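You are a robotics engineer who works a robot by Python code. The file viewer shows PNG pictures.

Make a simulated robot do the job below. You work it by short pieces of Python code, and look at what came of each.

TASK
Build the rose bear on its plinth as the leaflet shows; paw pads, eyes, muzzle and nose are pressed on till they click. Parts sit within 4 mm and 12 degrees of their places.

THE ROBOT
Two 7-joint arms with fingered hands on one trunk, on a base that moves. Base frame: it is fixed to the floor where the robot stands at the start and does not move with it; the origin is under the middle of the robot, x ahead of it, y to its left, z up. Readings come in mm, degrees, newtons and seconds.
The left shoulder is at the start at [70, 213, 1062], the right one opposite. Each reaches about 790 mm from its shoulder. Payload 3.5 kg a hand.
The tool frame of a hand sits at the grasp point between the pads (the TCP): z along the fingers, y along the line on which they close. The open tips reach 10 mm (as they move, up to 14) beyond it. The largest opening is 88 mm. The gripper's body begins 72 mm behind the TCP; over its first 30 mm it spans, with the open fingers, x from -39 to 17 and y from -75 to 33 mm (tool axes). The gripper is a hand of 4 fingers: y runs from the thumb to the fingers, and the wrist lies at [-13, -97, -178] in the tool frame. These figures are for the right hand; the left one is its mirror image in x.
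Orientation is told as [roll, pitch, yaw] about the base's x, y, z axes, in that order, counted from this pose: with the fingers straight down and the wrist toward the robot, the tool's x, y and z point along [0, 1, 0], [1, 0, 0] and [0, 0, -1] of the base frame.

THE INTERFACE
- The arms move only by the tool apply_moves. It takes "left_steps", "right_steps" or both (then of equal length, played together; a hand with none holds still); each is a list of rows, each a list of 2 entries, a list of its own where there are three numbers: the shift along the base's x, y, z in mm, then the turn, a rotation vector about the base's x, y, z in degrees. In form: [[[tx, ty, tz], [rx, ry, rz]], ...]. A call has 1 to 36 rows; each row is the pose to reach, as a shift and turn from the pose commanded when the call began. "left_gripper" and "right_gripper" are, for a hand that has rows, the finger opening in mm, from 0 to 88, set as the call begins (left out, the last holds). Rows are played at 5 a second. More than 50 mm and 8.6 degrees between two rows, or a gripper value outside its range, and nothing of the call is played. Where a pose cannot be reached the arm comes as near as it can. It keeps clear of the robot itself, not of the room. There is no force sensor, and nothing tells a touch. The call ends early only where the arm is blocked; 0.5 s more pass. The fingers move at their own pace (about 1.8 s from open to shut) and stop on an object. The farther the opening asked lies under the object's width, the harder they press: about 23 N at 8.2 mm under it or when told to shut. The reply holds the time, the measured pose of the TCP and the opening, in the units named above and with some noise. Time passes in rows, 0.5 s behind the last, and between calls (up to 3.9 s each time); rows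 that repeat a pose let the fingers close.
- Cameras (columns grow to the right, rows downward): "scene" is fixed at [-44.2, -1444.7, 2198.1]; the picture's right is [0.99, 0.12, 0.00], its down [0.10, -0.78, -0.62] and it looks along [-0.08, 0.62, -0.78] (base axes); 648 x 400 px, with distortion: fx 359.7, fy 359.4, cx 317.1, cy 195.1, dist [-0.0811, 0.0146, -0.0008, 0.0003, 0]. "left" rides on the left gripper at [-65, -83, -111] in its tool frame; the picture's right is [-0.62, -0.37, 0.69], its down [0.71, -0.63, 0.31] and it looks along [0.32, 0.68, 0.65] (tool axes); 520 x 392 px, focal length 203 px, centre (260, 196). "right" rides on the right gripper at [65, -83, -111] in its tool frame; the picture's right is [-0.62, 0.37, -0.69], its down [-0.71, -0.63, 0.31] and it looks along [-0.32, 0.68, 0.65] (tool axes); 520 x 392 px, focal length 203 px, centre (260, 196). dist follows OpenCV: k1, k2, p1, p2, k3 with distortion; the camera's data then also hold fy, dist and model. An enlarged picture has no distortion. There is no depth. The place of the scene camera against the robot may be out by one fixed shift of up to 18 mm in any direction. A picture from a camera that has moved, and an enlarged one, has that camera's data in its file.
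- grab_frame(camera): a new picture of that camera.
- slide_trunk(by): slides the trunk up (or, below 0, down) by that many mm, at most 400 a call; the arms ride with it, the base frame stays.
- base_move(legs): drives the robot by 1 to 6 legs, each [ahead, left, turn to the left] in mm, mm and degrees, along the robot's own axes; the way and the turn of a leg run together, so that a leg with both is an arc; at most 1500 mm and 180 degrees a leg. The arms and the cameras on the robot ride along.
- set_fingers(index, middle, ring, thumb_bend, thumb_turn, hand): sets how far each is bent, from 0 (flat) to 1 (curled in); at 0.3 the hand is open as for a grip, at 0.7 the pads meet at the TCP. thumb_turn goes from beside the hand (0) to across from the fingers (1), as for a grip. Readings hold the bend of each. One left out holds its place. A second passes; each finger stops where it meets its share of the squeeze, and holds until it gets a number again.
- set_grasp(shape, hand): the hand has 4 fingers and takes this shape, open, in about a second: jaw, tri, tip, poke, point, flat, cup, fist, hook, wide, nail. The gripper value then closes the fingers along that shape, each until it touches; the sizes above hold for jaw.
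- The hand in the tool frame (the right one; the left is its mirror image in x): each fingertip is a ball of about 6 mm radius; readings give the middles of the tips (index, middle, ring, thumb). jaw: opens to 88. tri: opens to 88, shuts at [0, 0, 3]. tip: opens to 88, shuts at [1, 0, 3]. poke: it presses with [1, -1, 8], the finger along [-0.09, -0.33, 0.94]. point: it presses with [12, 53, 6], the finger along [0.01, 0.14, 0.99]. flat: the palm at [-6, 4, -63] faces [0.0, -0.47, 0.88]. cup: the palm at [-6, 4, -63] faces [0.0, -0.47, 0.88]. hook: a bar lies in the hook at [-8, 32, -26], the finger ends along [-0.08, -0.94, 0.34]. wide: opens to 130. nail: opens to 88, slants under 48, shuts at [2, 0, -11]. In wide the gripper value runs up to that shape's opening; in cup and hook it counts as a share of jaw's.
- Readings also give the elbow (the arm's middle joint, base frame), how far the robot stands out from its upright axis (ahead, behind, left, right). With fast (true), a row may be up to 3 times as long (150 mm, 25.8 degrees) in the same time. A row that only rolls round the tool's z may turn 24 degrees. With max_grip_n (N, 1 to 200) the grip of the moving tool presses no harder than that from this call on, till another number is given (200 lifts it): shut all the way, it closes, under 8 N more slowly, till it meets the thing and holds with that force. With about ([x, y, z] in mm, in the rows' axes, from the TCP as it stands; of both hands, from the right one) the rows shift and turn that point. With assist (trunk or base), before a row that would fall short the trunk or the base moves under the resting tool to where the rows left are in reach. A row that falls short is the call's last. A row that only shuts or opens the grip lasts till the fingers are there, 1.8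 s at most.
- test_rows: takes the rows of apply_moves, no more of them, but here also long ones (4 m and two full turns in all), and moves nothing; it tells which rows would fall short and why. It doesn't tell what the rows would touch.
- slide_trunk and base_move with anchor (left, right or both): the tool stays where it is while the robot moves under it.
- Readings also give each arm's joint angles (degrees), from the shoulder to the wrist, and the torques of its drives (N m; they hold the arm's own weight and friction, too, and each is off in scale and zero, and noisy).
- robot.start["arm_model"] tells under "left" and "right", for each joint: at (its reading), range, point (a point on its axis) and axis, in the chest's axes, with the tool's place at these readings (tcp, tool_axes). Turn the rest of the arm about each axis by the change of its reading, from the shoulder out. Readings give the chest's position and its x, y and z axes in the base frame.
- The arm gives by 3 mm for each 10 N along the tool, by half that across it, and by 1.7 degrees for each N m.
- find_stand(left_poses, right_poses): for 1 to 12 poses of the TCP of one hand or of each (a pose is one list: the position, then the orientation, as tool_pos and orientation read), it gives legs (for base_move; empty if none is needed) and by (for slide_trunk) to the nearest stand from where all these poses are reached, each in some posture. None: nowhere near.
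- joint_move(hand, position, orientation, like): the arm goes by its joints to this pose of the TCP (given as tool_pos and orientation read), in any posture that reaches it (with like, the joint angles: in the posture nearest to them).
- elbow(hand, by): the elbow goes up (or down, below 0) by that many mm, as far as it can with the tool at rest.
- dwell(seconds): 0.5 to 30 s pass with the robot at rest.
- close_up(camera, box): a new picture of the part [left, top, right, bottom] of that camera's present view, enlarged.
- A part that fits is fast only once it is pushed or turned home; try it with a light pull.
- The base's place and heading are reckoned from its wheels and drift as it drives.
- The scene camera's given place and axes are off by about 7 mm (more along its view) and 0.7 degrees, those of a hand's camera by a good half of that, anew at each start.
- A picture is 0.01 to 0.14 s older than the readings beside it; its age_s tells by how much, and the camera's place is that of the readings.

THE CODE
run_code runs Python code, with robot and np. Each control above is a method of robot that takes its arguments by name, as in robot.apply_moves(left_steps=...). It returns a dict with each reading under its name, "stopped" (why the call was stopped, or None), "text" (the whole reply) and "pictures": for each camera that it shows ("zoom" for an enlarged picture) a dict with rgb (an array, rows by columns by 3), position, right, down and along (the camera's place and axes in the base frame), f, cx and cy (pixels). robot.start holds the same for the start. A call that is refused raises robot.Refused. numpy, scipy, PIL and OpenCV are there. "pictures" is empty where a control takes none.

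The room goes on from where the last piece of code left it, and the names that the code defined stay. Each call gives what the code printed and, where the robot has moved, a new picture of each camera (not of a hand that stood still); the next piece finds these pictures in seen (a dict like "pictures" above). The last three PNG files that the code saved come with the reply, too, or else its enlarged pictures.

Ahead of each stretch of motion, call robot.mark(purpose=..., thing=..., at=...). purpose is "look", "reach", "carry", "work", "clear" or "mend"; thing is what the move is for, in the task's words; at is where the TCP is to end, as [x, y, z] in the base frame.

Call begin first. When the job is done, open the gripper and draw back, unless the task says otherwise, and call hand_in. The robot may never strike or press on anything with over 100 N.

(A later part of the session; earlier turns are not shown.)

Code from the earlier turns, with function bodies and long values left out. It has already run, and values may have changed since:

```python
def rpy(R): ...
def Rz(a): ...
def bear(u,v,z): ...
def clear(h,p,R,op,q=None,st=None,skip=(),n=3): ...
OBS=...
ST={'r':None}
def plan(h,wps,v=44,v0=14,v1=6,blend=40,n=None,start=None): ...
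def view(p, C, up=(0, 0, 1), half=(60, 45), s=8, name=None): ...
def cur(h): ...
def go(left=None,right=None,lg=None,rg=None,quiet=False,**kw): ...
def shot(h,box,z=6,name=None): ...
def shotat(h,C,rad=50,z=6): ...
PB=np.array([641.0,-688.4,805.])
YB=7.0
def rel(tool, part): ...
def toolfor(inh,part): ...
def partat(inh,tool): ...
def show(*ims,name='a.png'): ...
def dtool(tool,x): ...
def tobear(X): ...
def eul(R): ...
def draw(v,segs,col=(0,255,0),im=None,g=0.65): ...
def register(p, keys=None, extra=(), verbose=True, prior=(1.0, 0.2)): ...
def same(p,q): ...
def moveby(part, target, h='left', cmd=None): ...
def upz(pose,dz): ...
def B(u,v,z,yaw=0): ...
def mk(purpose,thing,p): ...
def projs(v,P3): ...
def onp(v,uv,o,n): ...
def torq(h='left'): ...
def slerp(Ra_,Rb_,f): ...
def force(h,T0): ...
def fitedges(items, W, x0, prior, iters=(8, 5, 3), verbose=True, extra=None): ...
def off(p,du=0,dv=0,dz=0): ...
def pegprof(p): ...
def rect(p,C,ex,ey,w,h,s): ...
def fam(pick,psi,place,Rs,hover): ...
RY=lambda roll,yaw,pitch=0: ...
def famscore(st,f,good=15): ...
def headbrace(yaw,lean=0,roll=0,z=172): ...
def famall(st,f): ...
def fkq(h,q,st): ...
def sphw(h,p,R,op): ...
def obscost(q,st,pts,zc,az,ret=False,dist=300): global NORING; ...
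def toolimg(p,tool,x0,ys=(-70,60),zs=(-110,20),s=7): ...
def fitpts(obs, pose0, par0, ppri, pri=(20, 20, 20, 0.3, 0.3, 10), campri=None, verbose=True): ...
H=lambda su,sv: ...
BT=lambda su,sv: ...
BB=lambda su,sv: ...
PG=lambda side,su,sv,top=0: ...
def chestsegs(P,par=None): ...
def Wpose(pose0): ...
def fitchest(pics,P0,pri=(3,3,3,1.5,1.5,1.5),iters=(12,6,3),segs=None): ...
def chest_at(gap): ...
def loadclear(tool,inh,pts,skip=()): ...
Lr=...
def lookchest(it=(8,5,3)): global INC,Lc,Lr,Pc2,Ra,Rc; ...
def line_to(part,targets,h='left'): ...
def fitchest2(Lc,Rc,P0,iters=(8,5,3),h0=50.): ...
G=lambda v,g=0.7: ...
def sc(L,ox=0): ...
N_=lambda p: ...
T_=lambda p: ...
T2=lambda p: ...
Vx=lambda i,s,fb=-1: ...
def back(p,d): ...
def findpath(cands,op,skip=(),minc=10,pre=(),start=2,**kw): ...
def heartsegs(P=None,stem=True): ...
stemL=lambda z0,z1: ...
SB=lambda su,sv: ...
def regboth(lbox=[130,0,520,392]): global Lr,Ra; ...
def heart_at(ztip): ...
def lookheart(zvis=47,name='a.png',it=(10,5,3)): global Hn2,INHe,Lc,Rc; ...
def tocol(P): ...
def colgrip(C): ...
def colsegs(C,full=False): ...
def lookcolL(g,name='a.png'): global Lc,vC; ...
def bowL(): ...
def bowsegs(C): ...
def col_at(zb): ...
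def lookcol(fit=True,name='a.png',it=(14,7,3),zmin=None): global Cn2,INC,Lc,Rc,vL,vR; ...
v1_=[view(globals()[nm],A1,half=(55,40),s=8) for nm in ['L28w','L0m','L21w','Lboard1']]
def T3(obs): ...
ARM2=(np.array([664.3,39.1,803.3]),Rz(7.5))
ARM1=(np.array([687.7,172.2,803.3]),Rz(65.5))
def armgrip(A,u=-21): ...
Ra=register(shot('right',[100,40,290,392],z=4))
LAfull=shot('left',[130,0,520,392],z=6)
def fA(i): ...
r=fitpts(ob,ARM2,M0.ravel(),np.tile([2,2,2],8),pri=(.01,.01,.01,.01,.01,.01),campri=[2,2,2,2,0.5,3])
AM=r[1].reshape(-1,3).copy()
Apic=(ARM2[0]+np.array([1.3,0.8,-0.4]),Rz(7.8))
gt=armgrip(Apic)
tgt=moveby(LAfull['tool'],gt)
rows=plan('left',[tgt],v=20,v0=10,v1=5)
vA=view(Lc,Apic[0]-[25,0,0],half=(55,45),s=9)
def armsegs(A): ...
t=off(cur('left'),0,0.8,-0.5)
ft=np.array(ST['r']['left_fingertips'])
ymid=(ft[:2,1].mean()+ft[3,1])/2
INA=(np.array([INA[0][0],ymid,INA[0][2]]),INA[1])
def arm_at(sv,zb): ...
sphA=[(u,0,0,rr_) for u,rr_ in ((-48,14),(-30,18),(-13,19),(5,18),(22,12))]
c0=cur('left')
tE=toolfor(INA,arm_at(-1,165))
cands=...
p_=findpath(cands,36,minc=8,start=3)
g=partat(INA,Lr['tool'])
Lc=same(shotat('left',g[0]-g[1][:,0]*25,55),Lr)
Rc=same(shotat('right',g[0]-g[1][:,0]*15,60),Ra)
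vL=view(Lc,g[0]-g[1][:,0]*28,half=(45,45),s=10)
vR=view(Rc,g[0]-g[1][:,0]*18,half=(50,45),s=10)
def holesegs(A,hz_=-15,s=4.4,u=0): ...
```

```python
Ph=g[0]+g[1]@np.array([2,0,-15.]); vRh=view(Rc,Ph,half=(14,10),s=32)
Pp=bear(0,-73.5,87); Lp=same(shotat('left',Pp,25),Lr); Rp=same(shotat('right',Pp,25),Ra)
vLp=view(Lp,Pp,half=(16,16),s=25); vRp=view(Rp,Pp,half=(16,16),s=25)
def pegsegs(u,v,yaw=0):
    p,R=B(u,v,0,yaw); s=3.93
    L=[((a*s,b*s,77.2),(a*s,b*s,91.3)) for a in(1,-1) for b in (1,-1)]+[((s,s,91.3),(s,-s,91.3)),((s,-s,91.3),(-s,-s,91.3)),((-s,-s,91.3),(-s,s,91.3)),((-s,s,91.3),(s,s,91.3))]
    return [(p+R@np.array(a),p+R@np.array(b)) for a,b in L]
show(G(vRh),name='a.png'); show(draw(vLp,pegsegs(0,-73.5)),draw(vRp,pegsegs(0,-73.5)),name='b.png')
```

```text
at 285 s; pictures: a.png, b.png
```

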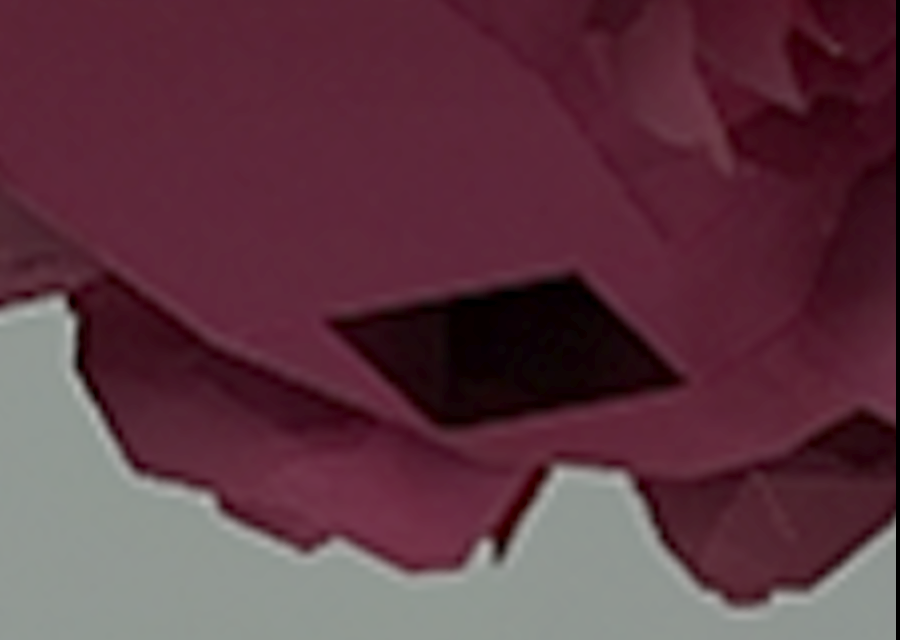

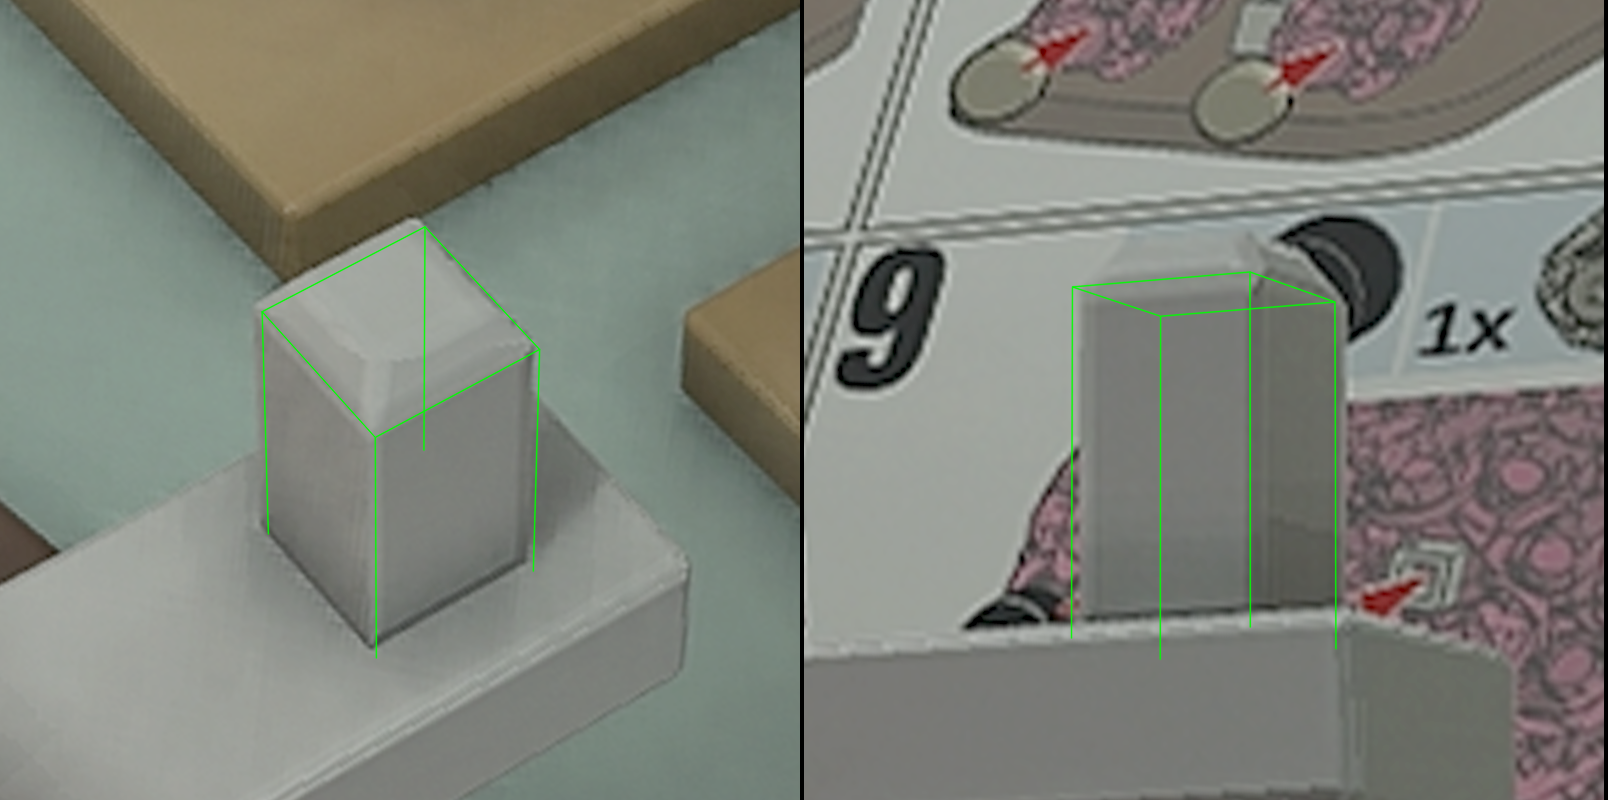

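```python
s=3.93
def fitpeg(sv,pics,u0=0):
    Ls=[((s,s,79.5),(s,s,90)),((-s,-s,79.5),(-s,-s,90)),((-s,s,77.2),(-s,-s,77.2)),((-s,s,77.2),(s,s,77.2))]
    Rs=[((-s,s,79.5),(-s,s,90)),((s,-s,79.5),(s,-s,90))]
    g0=B(u0,sv*73.5,0)
    x=fitedges([(pics[0],Ls)]+([(pics[1],Rs)] if len(pics)>1 else []),Wpose(g0),np.zeros(6),(2,1,0.7,0.01,0.01,1),(6,3))
    return dtool(g0,x)
PGR=fitpeg(-1,[Lp,Rp]); print(tobear(PGR[0]),eul(PGR[1]))
o=904
fH=[lambda p,a=a,b=b:(p[24]+a*p[27],p[25]+b*p[27],p[26]) for a,b in((1,1),(1,-1),(-1,-1),(-1,1))]
ob=[(vL,2.0,[(fA(0),(534,348)),(fA(1),(432,276)),(fA(5),(708,598)),(fA(6),(634,478)),(fA(7),(745,425))]),
    (vR,1.5,[(fA(5),(1243-o,295))]),
    (vRh,2.0,[(fH[0],(443,433)),(fH[1],(690,381)),(fH[2],(577,272)),(fH[3],(325,321))])]
r=fitpts(ob,g,list(AM.ravel())+[2,0,-15,4.4],[0.6]*24+[4,0.5,1,0.15],pri=(2,1,2,4,4,3))
Ag=r[0]; print(tobear(Ag[0]),eul(Ag[1]),'hole',tobear(Ag[0]+Ag[1]@r[1][24:27]))
for tp in ST['r']['left_fingertips']: print(np.round(Ag[1].T@(Lr['tool'][0]+Lr['tool'][1]@np.array(tp)-Ag[0]),1))
```

```text
fit [ 0.57  0.09 -0.08 -0.    0.   -0.21] sd [0.15 0.09 0.25 0.01 0.01 0.99] res [ 0.5 -2.   0.2  0.2  0.   0.1]
[  0.58 -73.46  -0.08] [-0.    0.   -0.21]
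pose [ 662.66 -756.36  975.56] [-1.01  2.78  6.33] sd [0.44 0.47 0.6  0.52 0.49 0.38]
par [-39.65  -0.88  13.73 -26.97   0.04  17.17 -13.01   0.43  15.97   0.37   0.54  14.53  11.83   0.91  14.27 -59.3   -3.03  -5.62 -55.35   2.9    8.61 -52.34
 -16.3    3.98   2.78  -0.05 -14.81   4.32] sd [0.47 0.47 0.47 0.5  0.46 0.47 0.6  0.6  0.6  0.6  0.6  0.6  0.6  0.6  0.6  0.43 0.44 0.49 0.44 0.47 0.46 0.46 0.5  0.46 1.44 0.44 0.65 0.04] cam [ 0.  0. -0. -0. -0.  0. -0.  0. -0.]
res max 1.3 rms 0.43
[  1.78 -73.03 179.07] [-1.01  2.78  1.01] hole [  3.84 -73.31 164.15]
[-31.  -21.3  -3.1]
[-17.1 -22.1   2.4]
[-27.7   1.6  63.1]
[-22.9  22.1   1.1]
at 285 s; pictures: none, as the robot has not moved
```

```python
hole=r[1][24:27]; AM=r[1][:24].reshape(-1,3)-hole; HS=r[1][27]
Ah=(Ag[0]+Ag[1]@hole,Ag[1]); INA=rel(Lr['tool'],Ah); TA1=Lr['tool']; obA1=ob
def arm_at(PG,zb): return (PG[0]*[1,1,0]+np.array([0,0,PB[2]+zb]),B(0,0,0)[1])
tgt=moveby(Ah,arm_at(PGR,96.5)); c0=cur('left')
rows=plan('left',[(upz(tgt,30)[0],tgt[1]),tgt],v=26,v0=12,v1=5,blend=20)
print([clear('left',*p,34,n=1)[0][:2] for p in rows])
mk('carry','arm',tgt[0]); go(left=rows)
def lookarm(PG,name='a.png'):
    global g,Lc,Rc,vL,vR,vRh
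    regboth(); g=partat(INA,Lr['tool']); print('pred',tobear(g[0]),eul(g[1]))
    Lc=same(shotat('left',g[0]+g[1]@np.array([-25,0,5]),60),Lr); Rc=same(shotat('right',g[0]+g[1]@np.array([-18,0,8]),60),Ra)
    vL=view(Lc,g[0]+g[1]@np.array([-30,0,8]),half=(45,45),s=10); vR=view(Rc,g[0]+g[1]@np.array([-20,0,10]),half=(50,45),s=10)
    u,v,_=tobear(PG[0]); sg=armsegs(g)+holesegs(g,0,HS)+pegsegs(u,v)
    show(draw(vL,sg),draw(vR,sg),name=name)
    vRh=view(Rc,g[0],half=(14,10),s=32); show(G(vRh),draw(vRh,holesegs(g,0,HS)+pegsegs(u,v)),name='b.png')
lookarm(PGR)
```

```text
[(45.2, 'post'), (32.8, 'bow'), (19.8, 'bow'), (13.3, 'bow'), (11.8, 'bow')]
t 286.7 left [ 635.81 -761.14  909.3 ] [22.9, 0.9, -86.1] err [ 1.63  0.32 -1.31] [0.18 0.14 0.02] open 31.8 q [116, -15, 20, 64, 0, -10, -52] chest 1139.2
reg right 297 d [-0.43  0.35 -0.09  0.05  0.01  0.07] rms 0.06 true-cmd [-1.33 -1.   -0.81] [0.   0.18 0.01]
reg left 106 d [-1.    2.5  -0.34  0.06  0.07  0.04] rms 0.08 true-cmd [-0.47  2.54 -1.61] [0.22 0.23 0.03]
pred [  0.26 -72.21  95.  ] [ 0.14  0.04 -0.12]
at 287 s; pictures: scene, left, a.png, b.png
```

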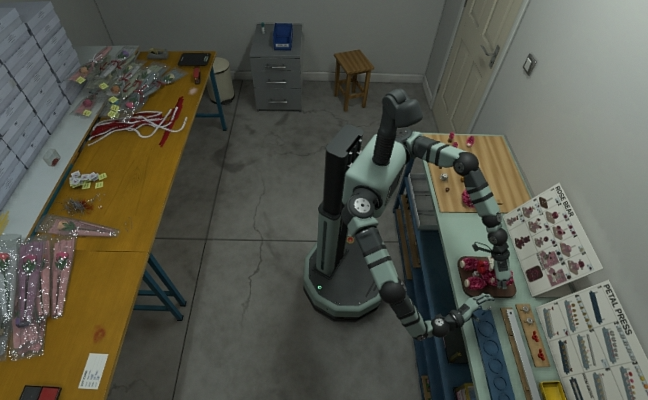

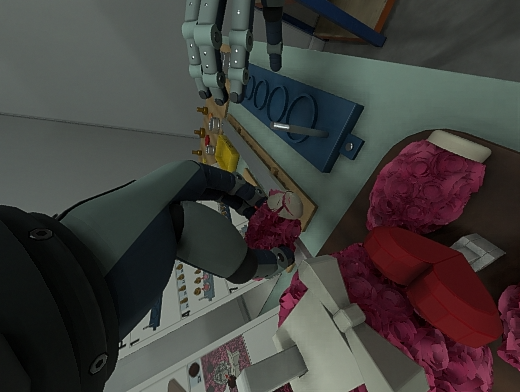

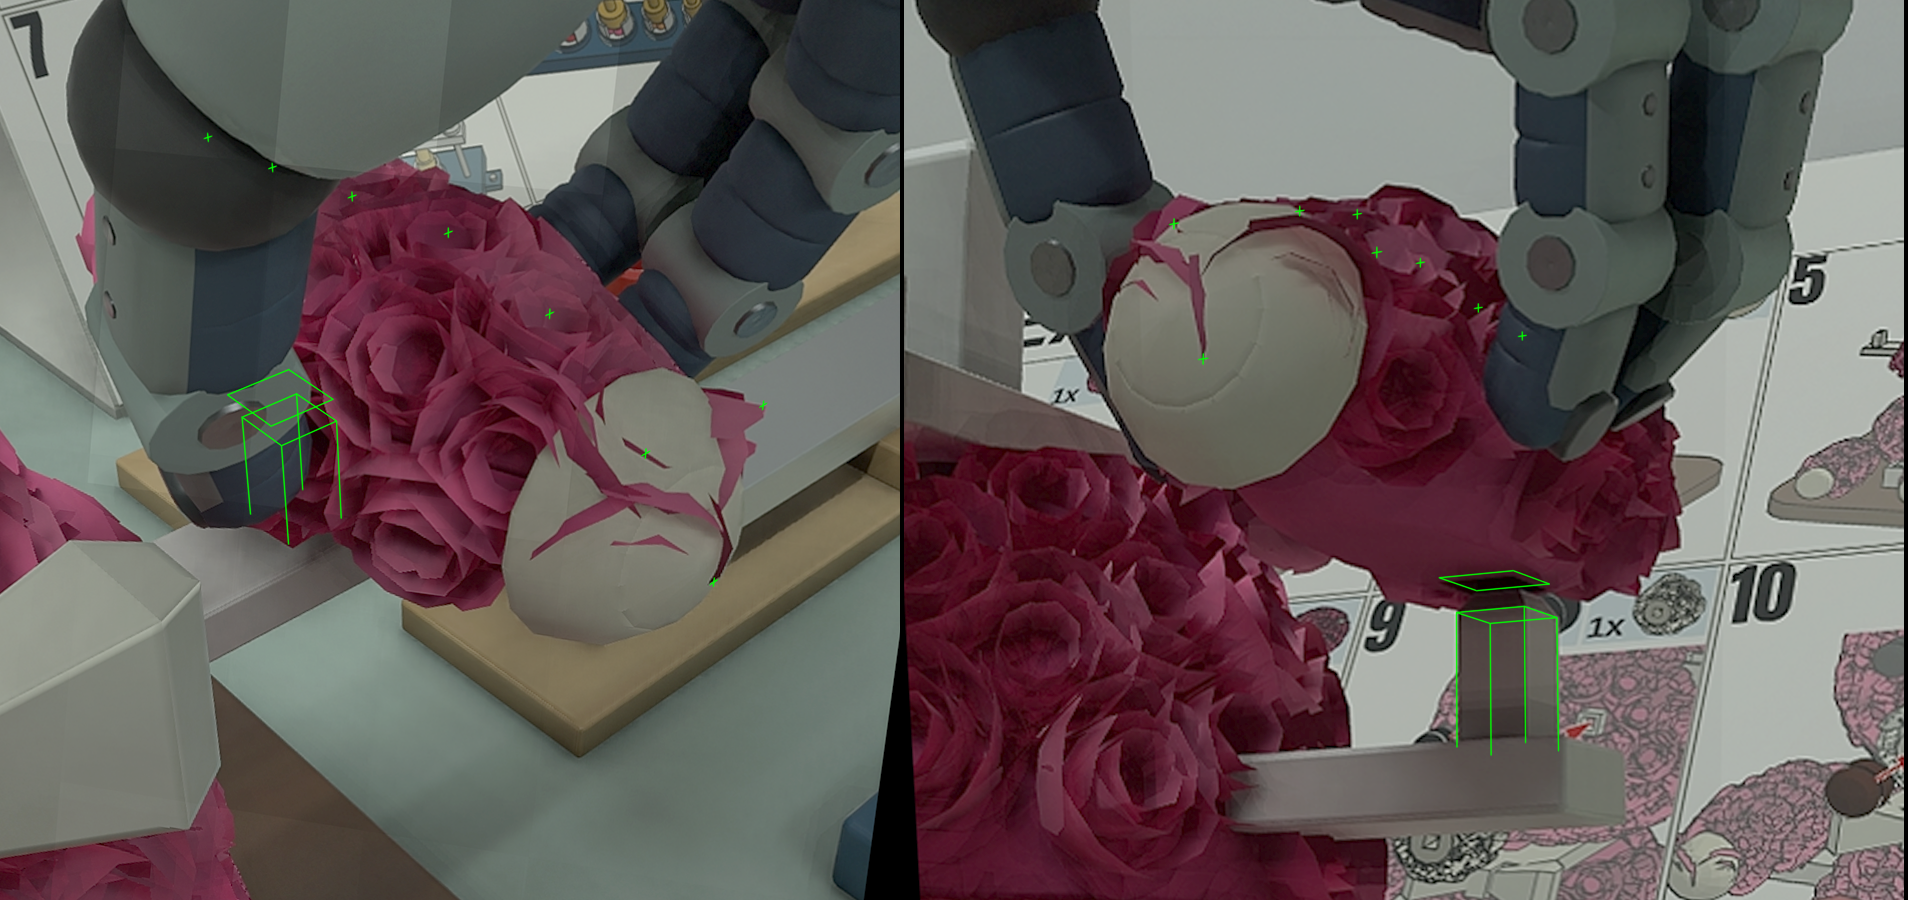

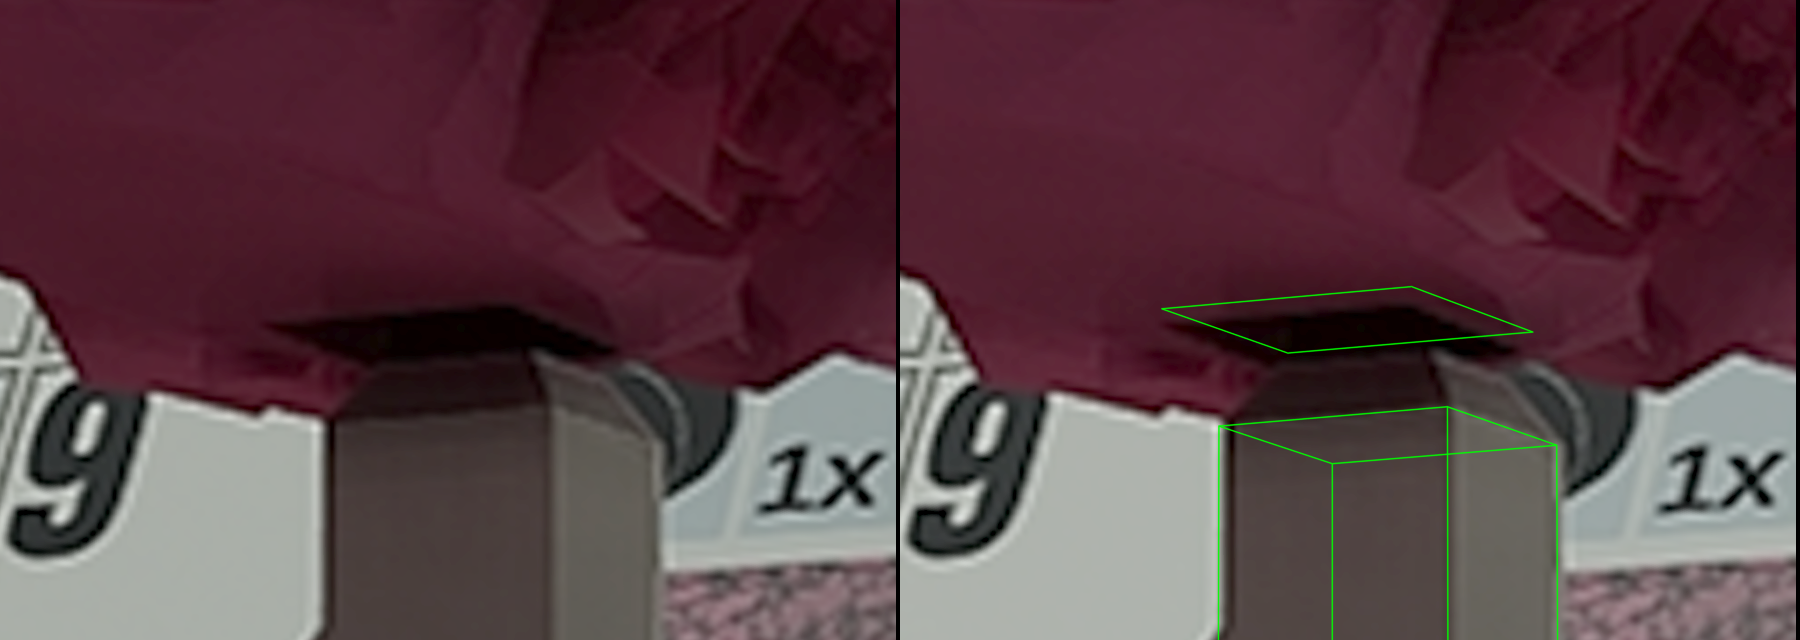

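```python
def carryview(v,T1,T2):
    R=T2[1]@T1[1].T; w=dict(v); w['position']=T2[0]+R@(np.array(v['position'])-T1[0])
    for k in('right','down','along'): w[k]=R@np.array(v[k])
    return w
TA2=Lr['tool']
ob=[(carryview(v,TA1,TA2),s_,L) for v,s_,L in obA1]
ob1=[ob[0],ob[1],ob[2]]
# one shift for both right views of stop 1: merge by converting hole pixels into vR1
vR1,vRh1=obA1[1][0],obA1[2][0]
def conv(va,uv,vb): return tuple(projs(vb,[onp(va,uv,np.array(va['position'])+200*np.array(va['along']),np.array(va['along']))])[0])
L1=obA1[1][2]+[(f,conv(vRh1,u,vR1)) for f,u in obA1[2][2]]
L2=[(fA(5),(1203-904,360))]+[(f,conv(vRh,u,vR)) for f,u in [(fH[1],(628,352)),(fH[2],(512,305)),(fH[3],(262,326))]]
ob=[ob[0],(carryview(vR1,TA1,TA2),0.9,L1),(vR,0.9,L2),(vL,2.0,[(fA(0),(545,315)),(fA(1),(447,232)),(fA(5),(713,583)),(fA(6),(646,453)),(fA(7),(764,406))])]
g0=(g[0]-g[1]@hole,g[1])
r=fitpts(ob,g0,list((AM+hole).ravel())+[2,0,-15,4.4],[0.6]*24+[4,0.5,1,0.15],pri=(2,1,2,4,4,3),campri=[0.05,0.3,0.2,0.05])
print('hole',tobear(r[0][0]+r[0][1]@r[1][24:27]),eul(r[0][1]),'peg',tobear(PGR[0]))
z1=view(Rc,g[0]+g[1]@np.array([-62,-3,10]),half=(10,8),s=32); z2=view(vR1,Ah[0]+Ah[1]@np.array([-62,-3,10]),half=(10,8),s=32)
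show(draw(z1,armsegs(g)),draw(z2,armsegs(Ah)))
```

```text
pose [ 658.47 -756.2   905.66] [0.03 0.57 5.2 ] sd [0.41 0.4  0.5  0.52 0.47 0.42]
par [-39.52  -0.75  13.74 -26.87   0.01  17.36 -13.01   0.43  15.97   0.37   0.54  14.53  11.83   0.91  14.27 -59.38  -2.75  -5.65 -55.39   2.94   8.53 -52.44
 -16.28   3.86   1.33  -0.41 -15.02   4.27] sd [0.44 0.44 0.38 0.46 0.43 0.38 0.6  0.6  0.6  0.6  0.6  0.6  0.6  0.6  0.6  0.4  0.4  0.37 0.42 0.44 0.41 0.4  0.47 0.42 0.59 0.4  0.5  0.03] cam [ 0.   0.  -0.   0.   0.  -0.1 -0.   0.   0.  -0.  -0.   0. ]
res max 1.0 rms 0.38
hole [ -1.19 -72.89  94.15] [ 0.03  0.57 -0.12] peg [  0.58 -73.46  -0.08]
at 287 s; pictures: a.png
```

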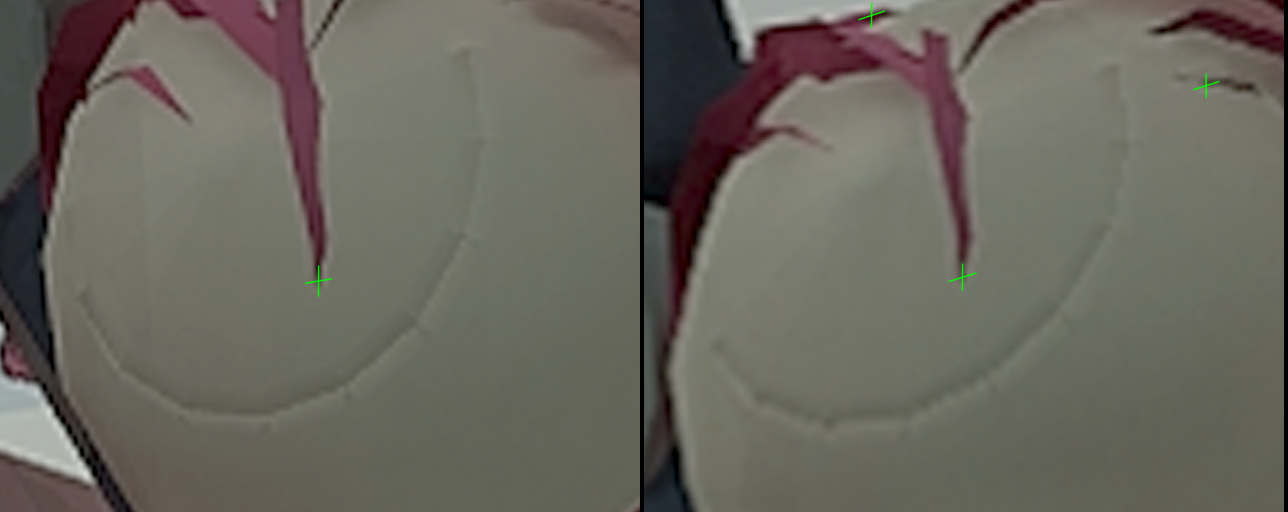

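```python
hole=r[1][24:27]; AM=r[1][:24].reshape(-1,3)-hole; HS=r[1][27]
Ah=(r[0][0]+r[0][1]@hole,r[0][1]); INA=rel(Lr['tool'],Ah)
rows=line_to(Ah,[arm_at(PGR,z) for z in (94,92,89,85,81)]); T0=torq('left')
mk('carry','arm',rows[-1][0]); go(left=rows); print(force('left',T0)); lookarm(PGR)
```

```text
t 288.0 left [ 637.51 -761.33  895.9 ] [23.5, 1.0, -86.2] err [ 1.71  0.59 -1.3 ] [ 0.3   0.12 -0.21] open 31.0 q [114, -16, 19, 63, 0, -9, -52] chest 1139.2
[-0.4 -0.5 -0.2]
reg right 279 d [-0.35  0.38 -0.2   0.05  0.02  0.07] rms 0.06 true-cmd [-1.09 -0.94 -1.08] [0.01 0.21 0.02]
reg left 95 d [-0.32  2.9  -0.44  0.07  0.12  0.15] rms 0.06 true-cmd [ 0.86  2.92 -0.83] [ 0.34  0.35 -0.11]
pred [  1.9  -73.23  81.73] [ 0.13  0.1  -0.14]
at 288 s; pictures: scene, left, a.png, b.png
```

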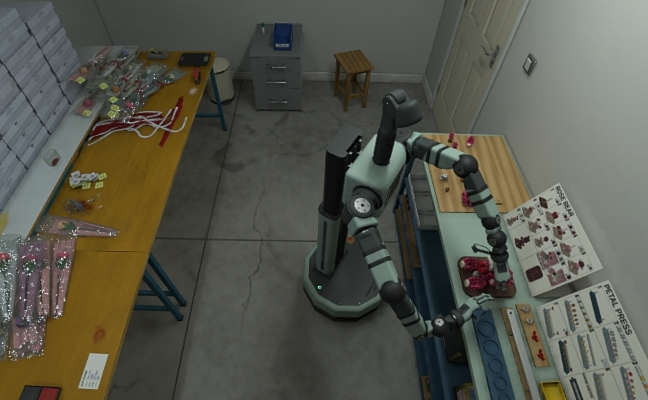

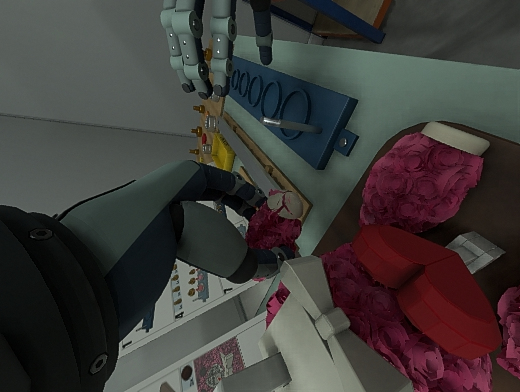

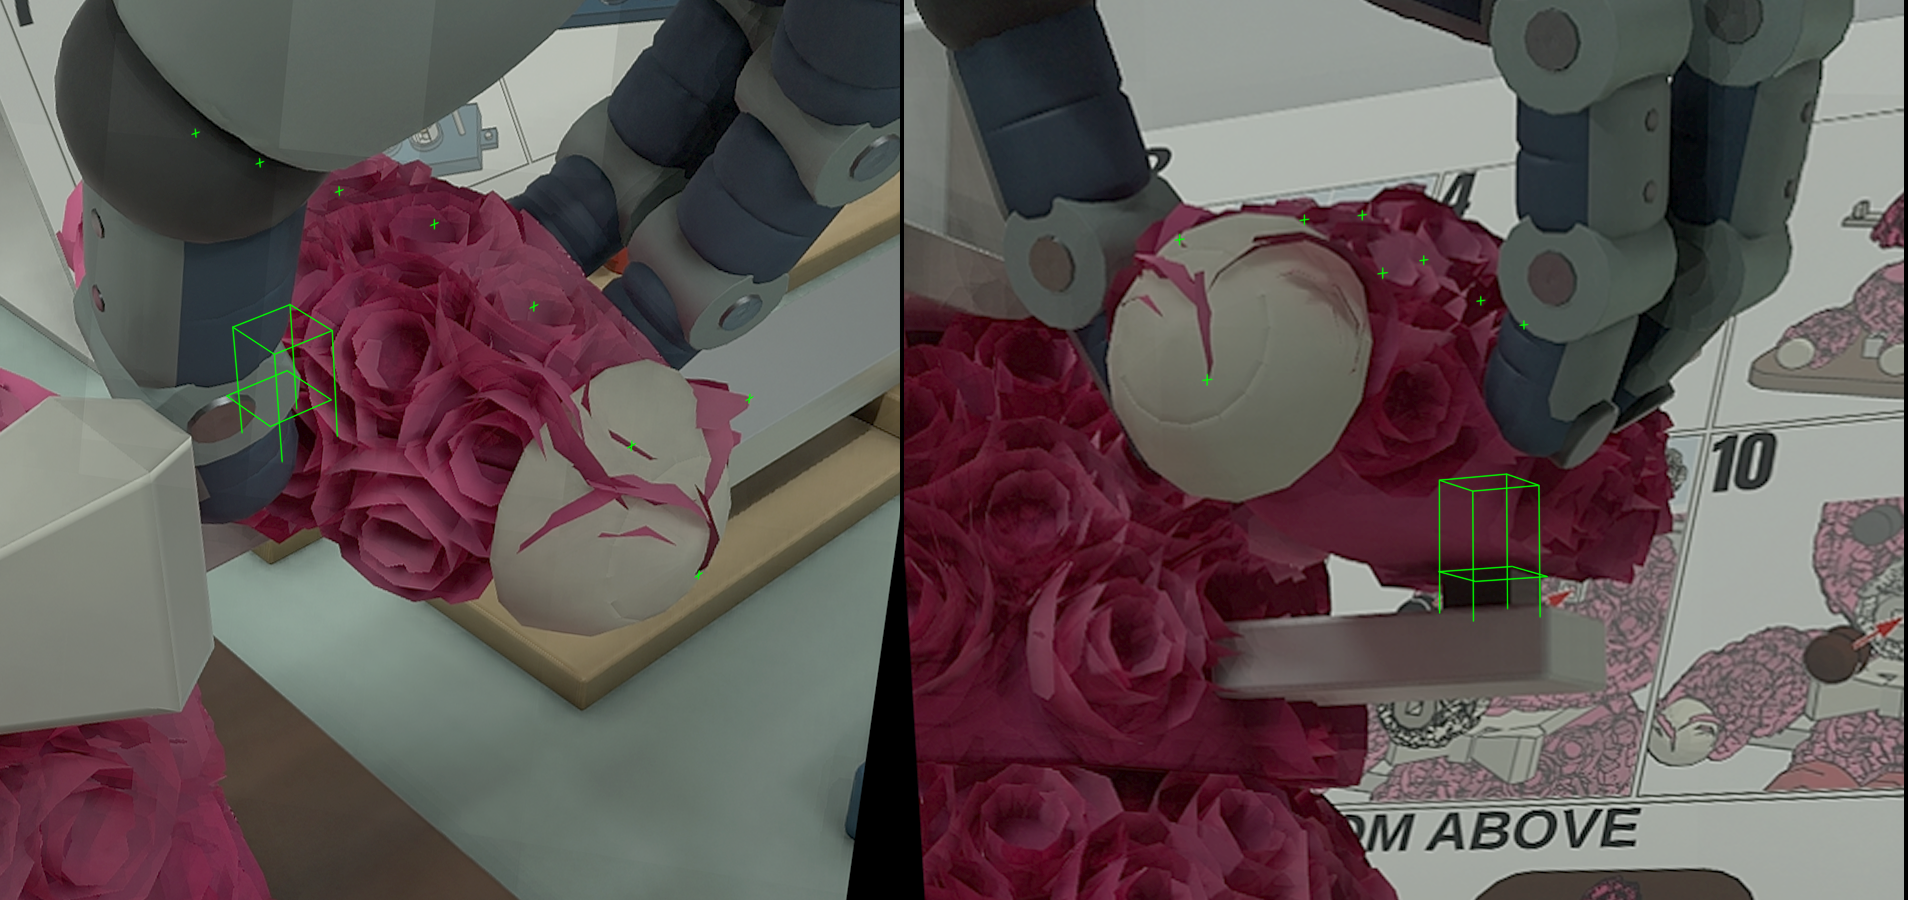

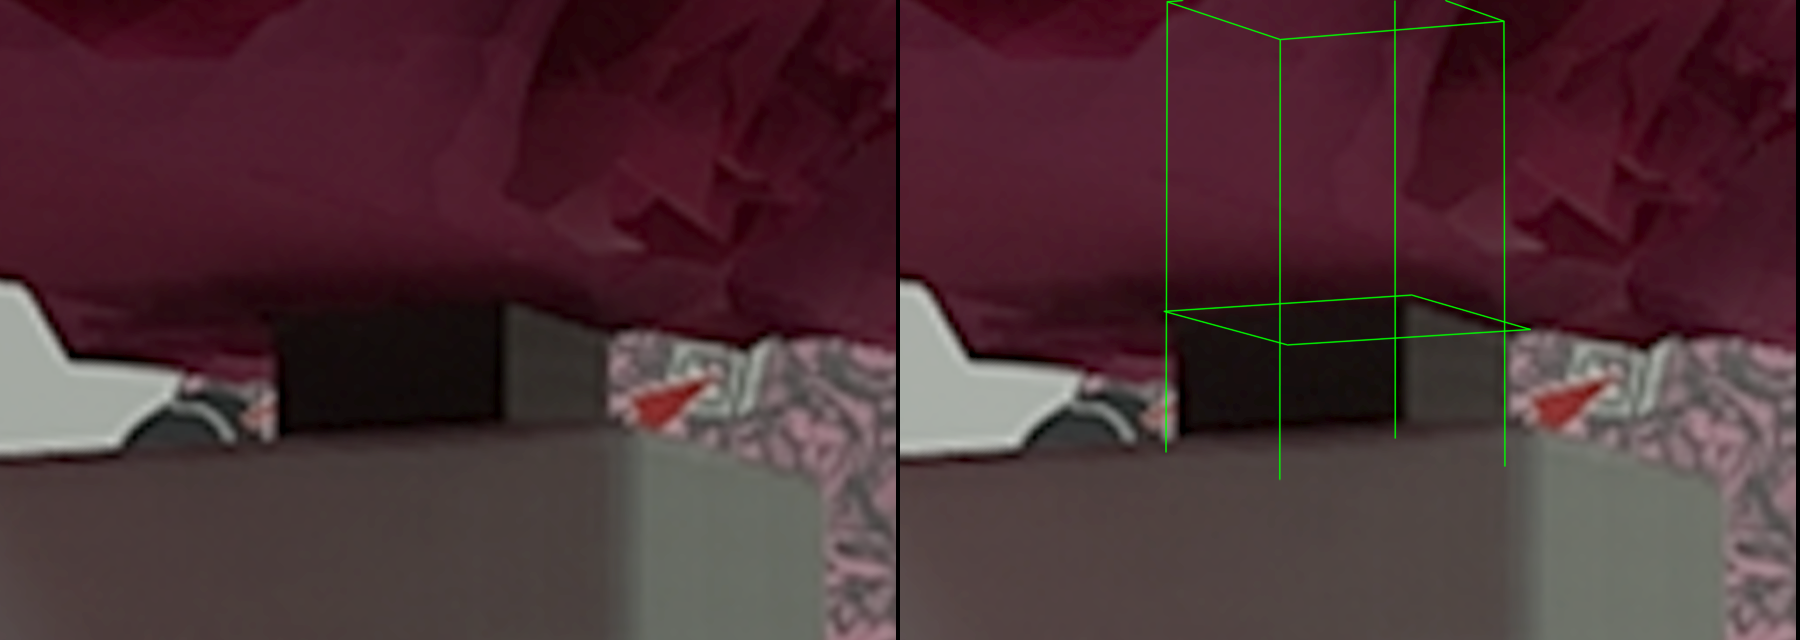

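```python
c0=cur('left'); rows=[off(c0,-0.5,0,-2.8),off(c0,-0.7,0,-4.8)]
mk('carry','arm',rows[-1][0]); go(left=rows); print(force('left',T0)); lookarm(PGR)
# second arm from the close picture LAfull
v9=view(LAfull,ARM1[0]+ARM1[1]@np.array([-50,0,0]),half=(30,25),s=12)
A1h=(ARM1[0]+ARM1[1]@hole,ARM1[1])
show(draw(v9,armsegs(A1h)),draw(v1_[1],armsegs(A1h)),name='c.png')
```

```text
t 288.7 left [ 635.41 -761.24  893.2 ] [23.5, 1.0, -86.2] err [0.3  0.75 0.8 ] [ 0.3   0.12 -0.21] open 30.7 q [114, -16, 19, 63, 0, -9, -52] chest 1139.3
[ 0.3 -0.6 -1.5]
reg right 286 d [-0.41  0.4  -0.05  0.05  0.    0.12] rms 0.06 true-cmd [-1.35 -1.03 -0.79] [0.01 0.17 0.01]
reg left 92 d [-0.64  2.42 -0.96  0.06  0.18  0.06] rms 0.06 true-cmd [-0.23  2.86 -0.56] [ 0.31  0.32 -0.14]
pred [  0.1  -73.21  77.21] [ 0.09  0.08 -0.17]
at 289 s; pictures: scene, left, a.png, b.png, c.png
```

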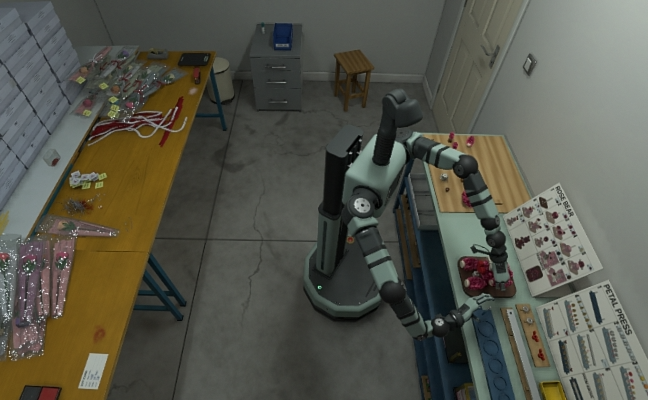

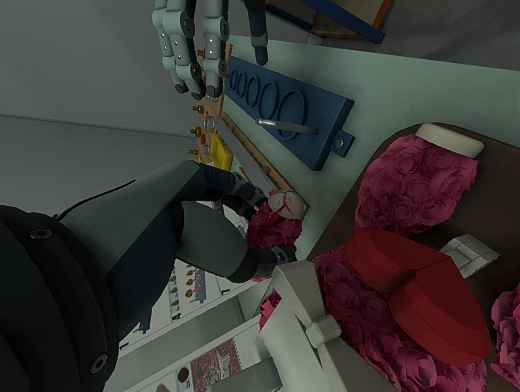

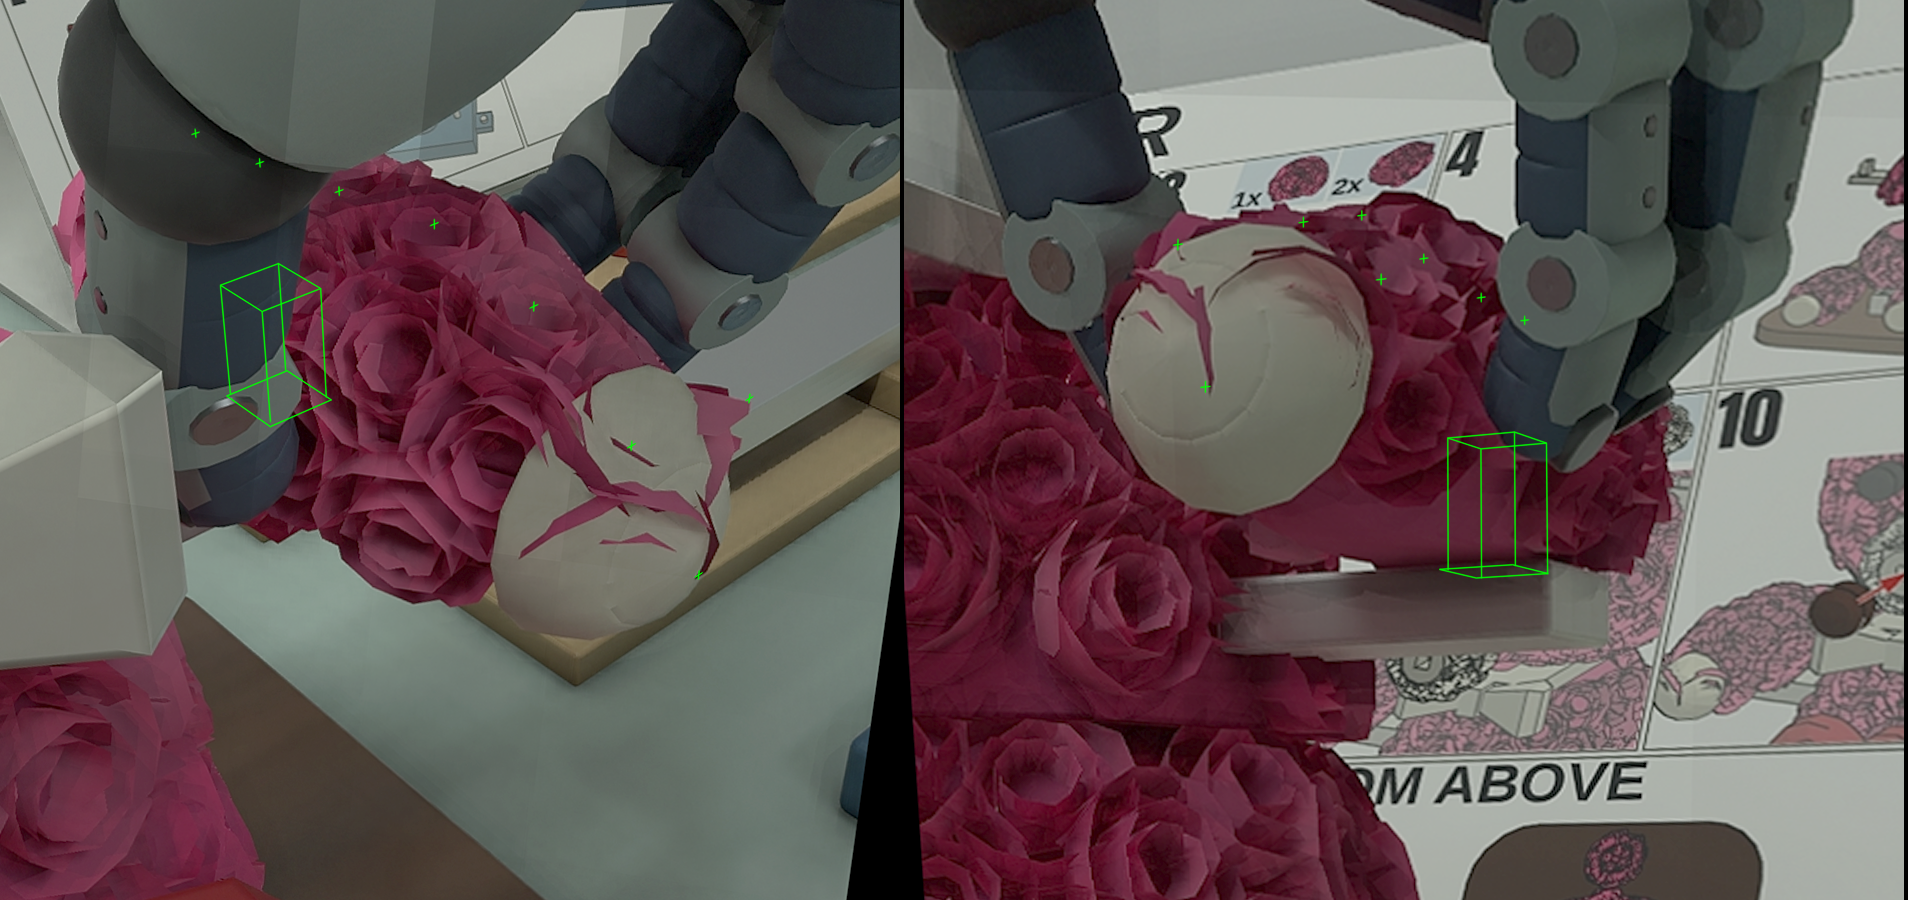

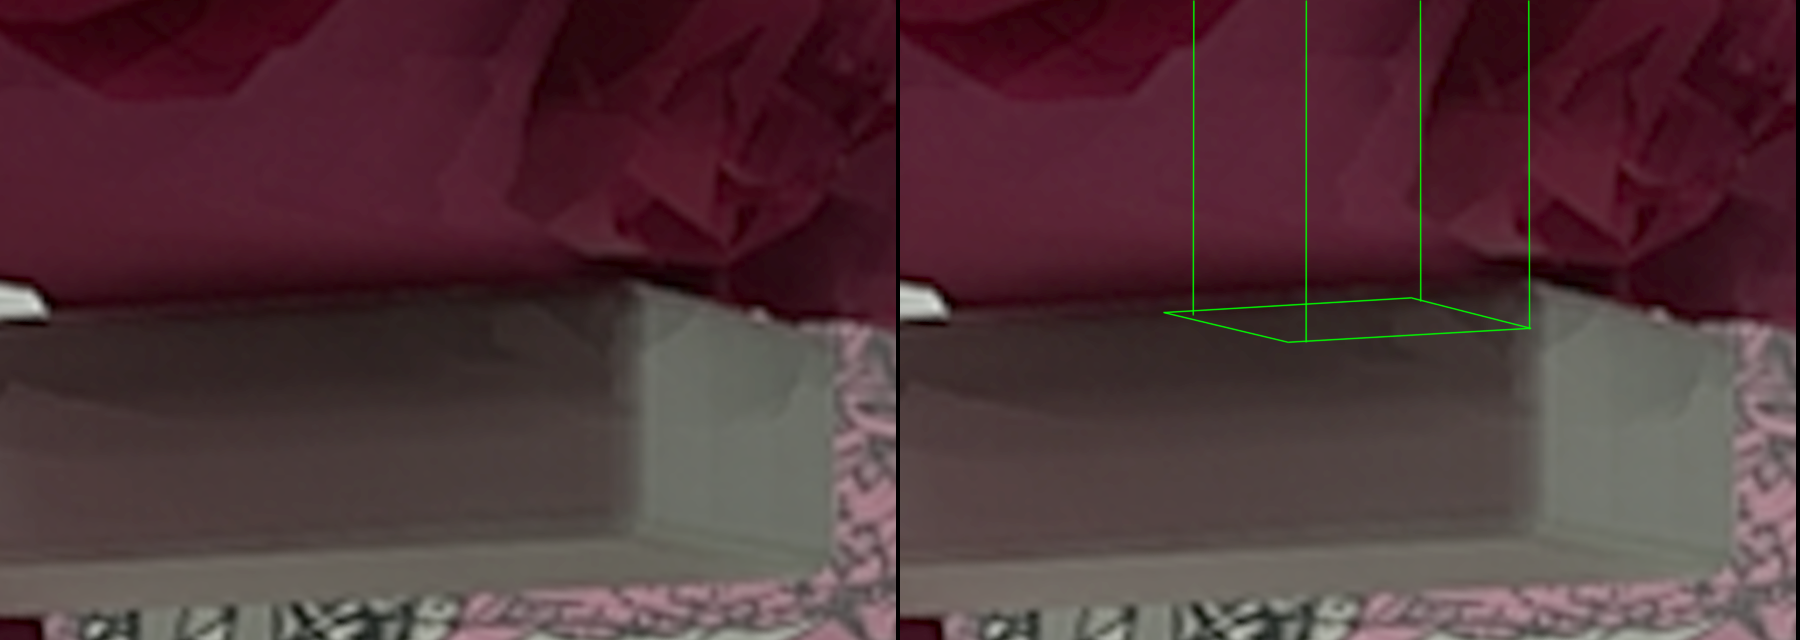

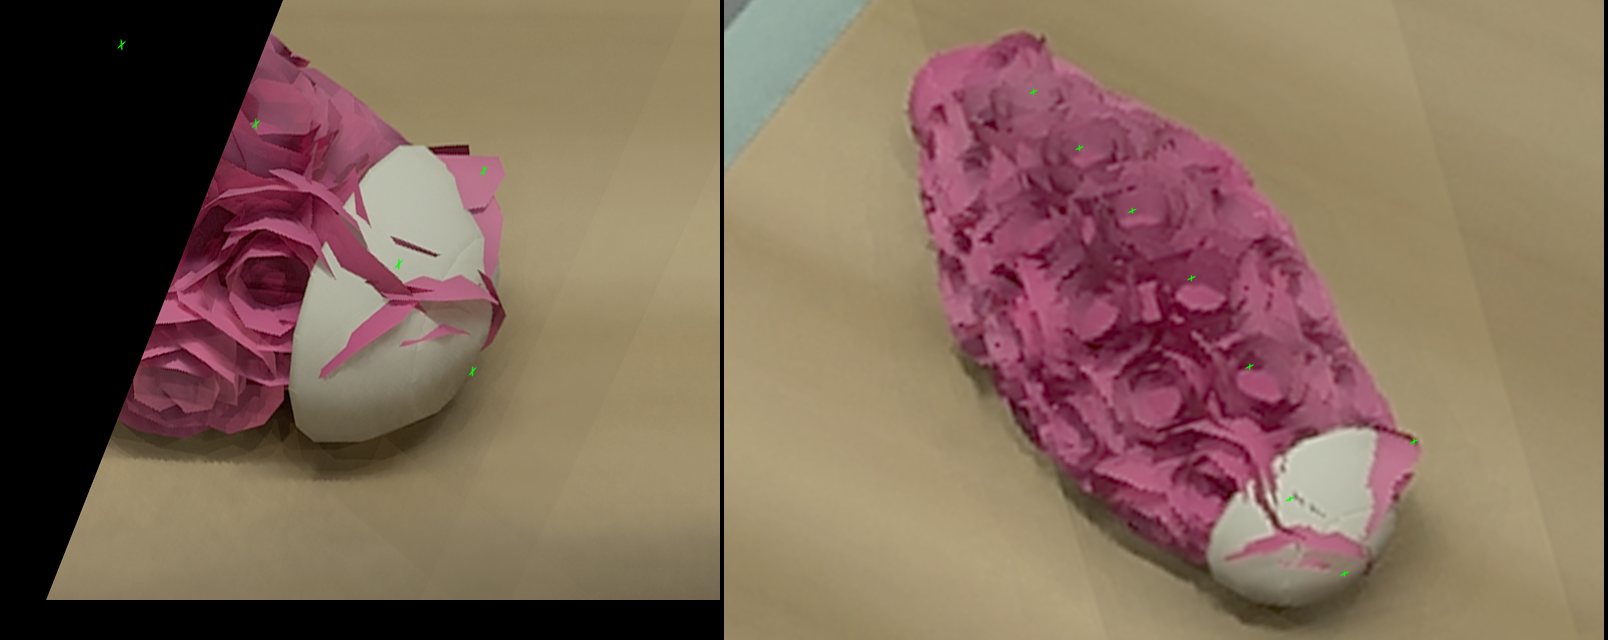

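```python
OBS['armR']=('ell',bear(-14,-73.5,92),(47,18,17),YB)
ARM1=(ARM1[0]+np.array([0.8,-1.8,0]),Rz(66.3))
gA=armgrip(ARM1,-20.5); print(gA[0],rpy(gA[1]),clear('left',*gA,46,skip=('arm1',),n=4))
c0=cur('left'); print(clear('left',*c0,46,skip=('armR','pegR'),n=4))
preA=back(gA,45)
cands=[[upz(c0,45),(bear(-35,-60,190),c0[1]),(np.array([640,-520,zz]),slerp(c0[1],gA[1],0.1)),(np.array([650,-150,zz-25]),slerp(c0[1],gA[1],0.7)),upz(back(gA,60),35),preA] for zz in (985,1000)]
p_=findpath(cands,46,skip=('armR','pegR'),minc=3,pre=[c0],start=1)
print([clear('left',*p,46,n=1)[0][:2] for p in p_])
```

```text
[679.9 150.8 805.8] [ 20.    0.  -23.7] [(9.5, 'board', 0), (13.1, 'ear2', 27), (15.0, 'table', 0), (26.3, 'ear1', 27)]
[(7.8, 'chest', 18), (8.1, 'bow', 20), (14.4, 'collar', 19), (16.8, 'bar', 18)]
0 28 (9.3, 'bow', 19) [(7.8, 'chest', 18)] (True, 'test: every row is in reach')
[(2.4, 'armR'), (4.1, 'armR'), (13.4, 'bow'), (30.7, 'bow'), (35.6, 'post'), (34.8, 'post'), (27.9, 'post'), (47.3, 'post'), (84.4, 'post'), (101.0, 'pegL'), (125.4, 'pad1'), (136.4, 'head'), (110.6, 'head'), (92.6, 'head'), (84.9, 'head'), (84.1, 'head'), (87.9, 'head'), (103.4, 'head'), (116.5, 'crown'), (123.6, 'crown'), (112.3, 'ear2'), (84.6, 'ear2'), (71.8, 'ear2'), (71.5, 'ear2'), (68.1, 'arm1'), (47.4, 'arm1'), (33.9, 'arm1'), (27.0, 'arm1')]
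at 289 s; pictures: scene
```

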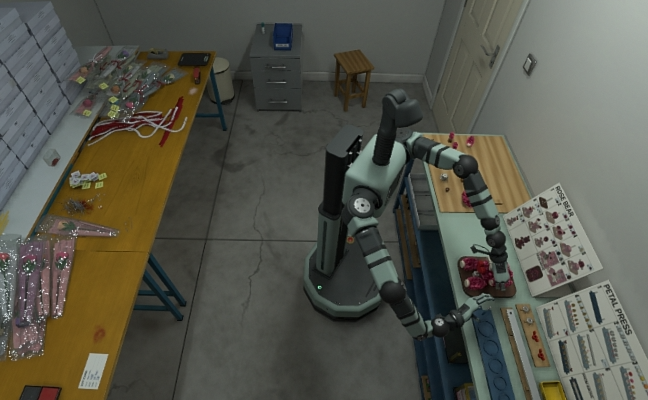

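```python
mk('reach','arm',gA[0]); go(left=p_,lg=46)
Ra=register(shot('right',[100,40,290,392],z=4))
vH=view(same(shotat('right',bear(-15,-73,90),70),Ra),bear(-15,-73,90),half=(50,42),s=8)
LA1=shot('left',[130,0,520,392],z=6)
A1h=(ARM1[0]+ARM1[1]@hole,ARM1[1])
vA=view(LA1,ARM1[0]+ARM1[1]@np.array([-28,0,0]),half=(50,42),s=10)
gR=arm_at(PGR,77.2)
show(draw(vH,armsegs(gR)),draw(vA,armsegs(A1h)))
```

```text
t 296.4 left [675.08 136.95 845.3 ] [19.8, 0.1, -23.9] err [ 1.37  0.24 -2.79] [-0.14  0.17  0.06] open 46.2 q [136, 76, -39, 48, -30, -24, -67] chest 1139.9
reg right 299 d [-0.33  1.93 -0.22 -0.04 -0.04  0.04] rms 0.06 true-cmd [-0.86  0.99 -0.12] [-0.1   0.22  0.01]
at 296 s; pictures: scene, left, a.png
```

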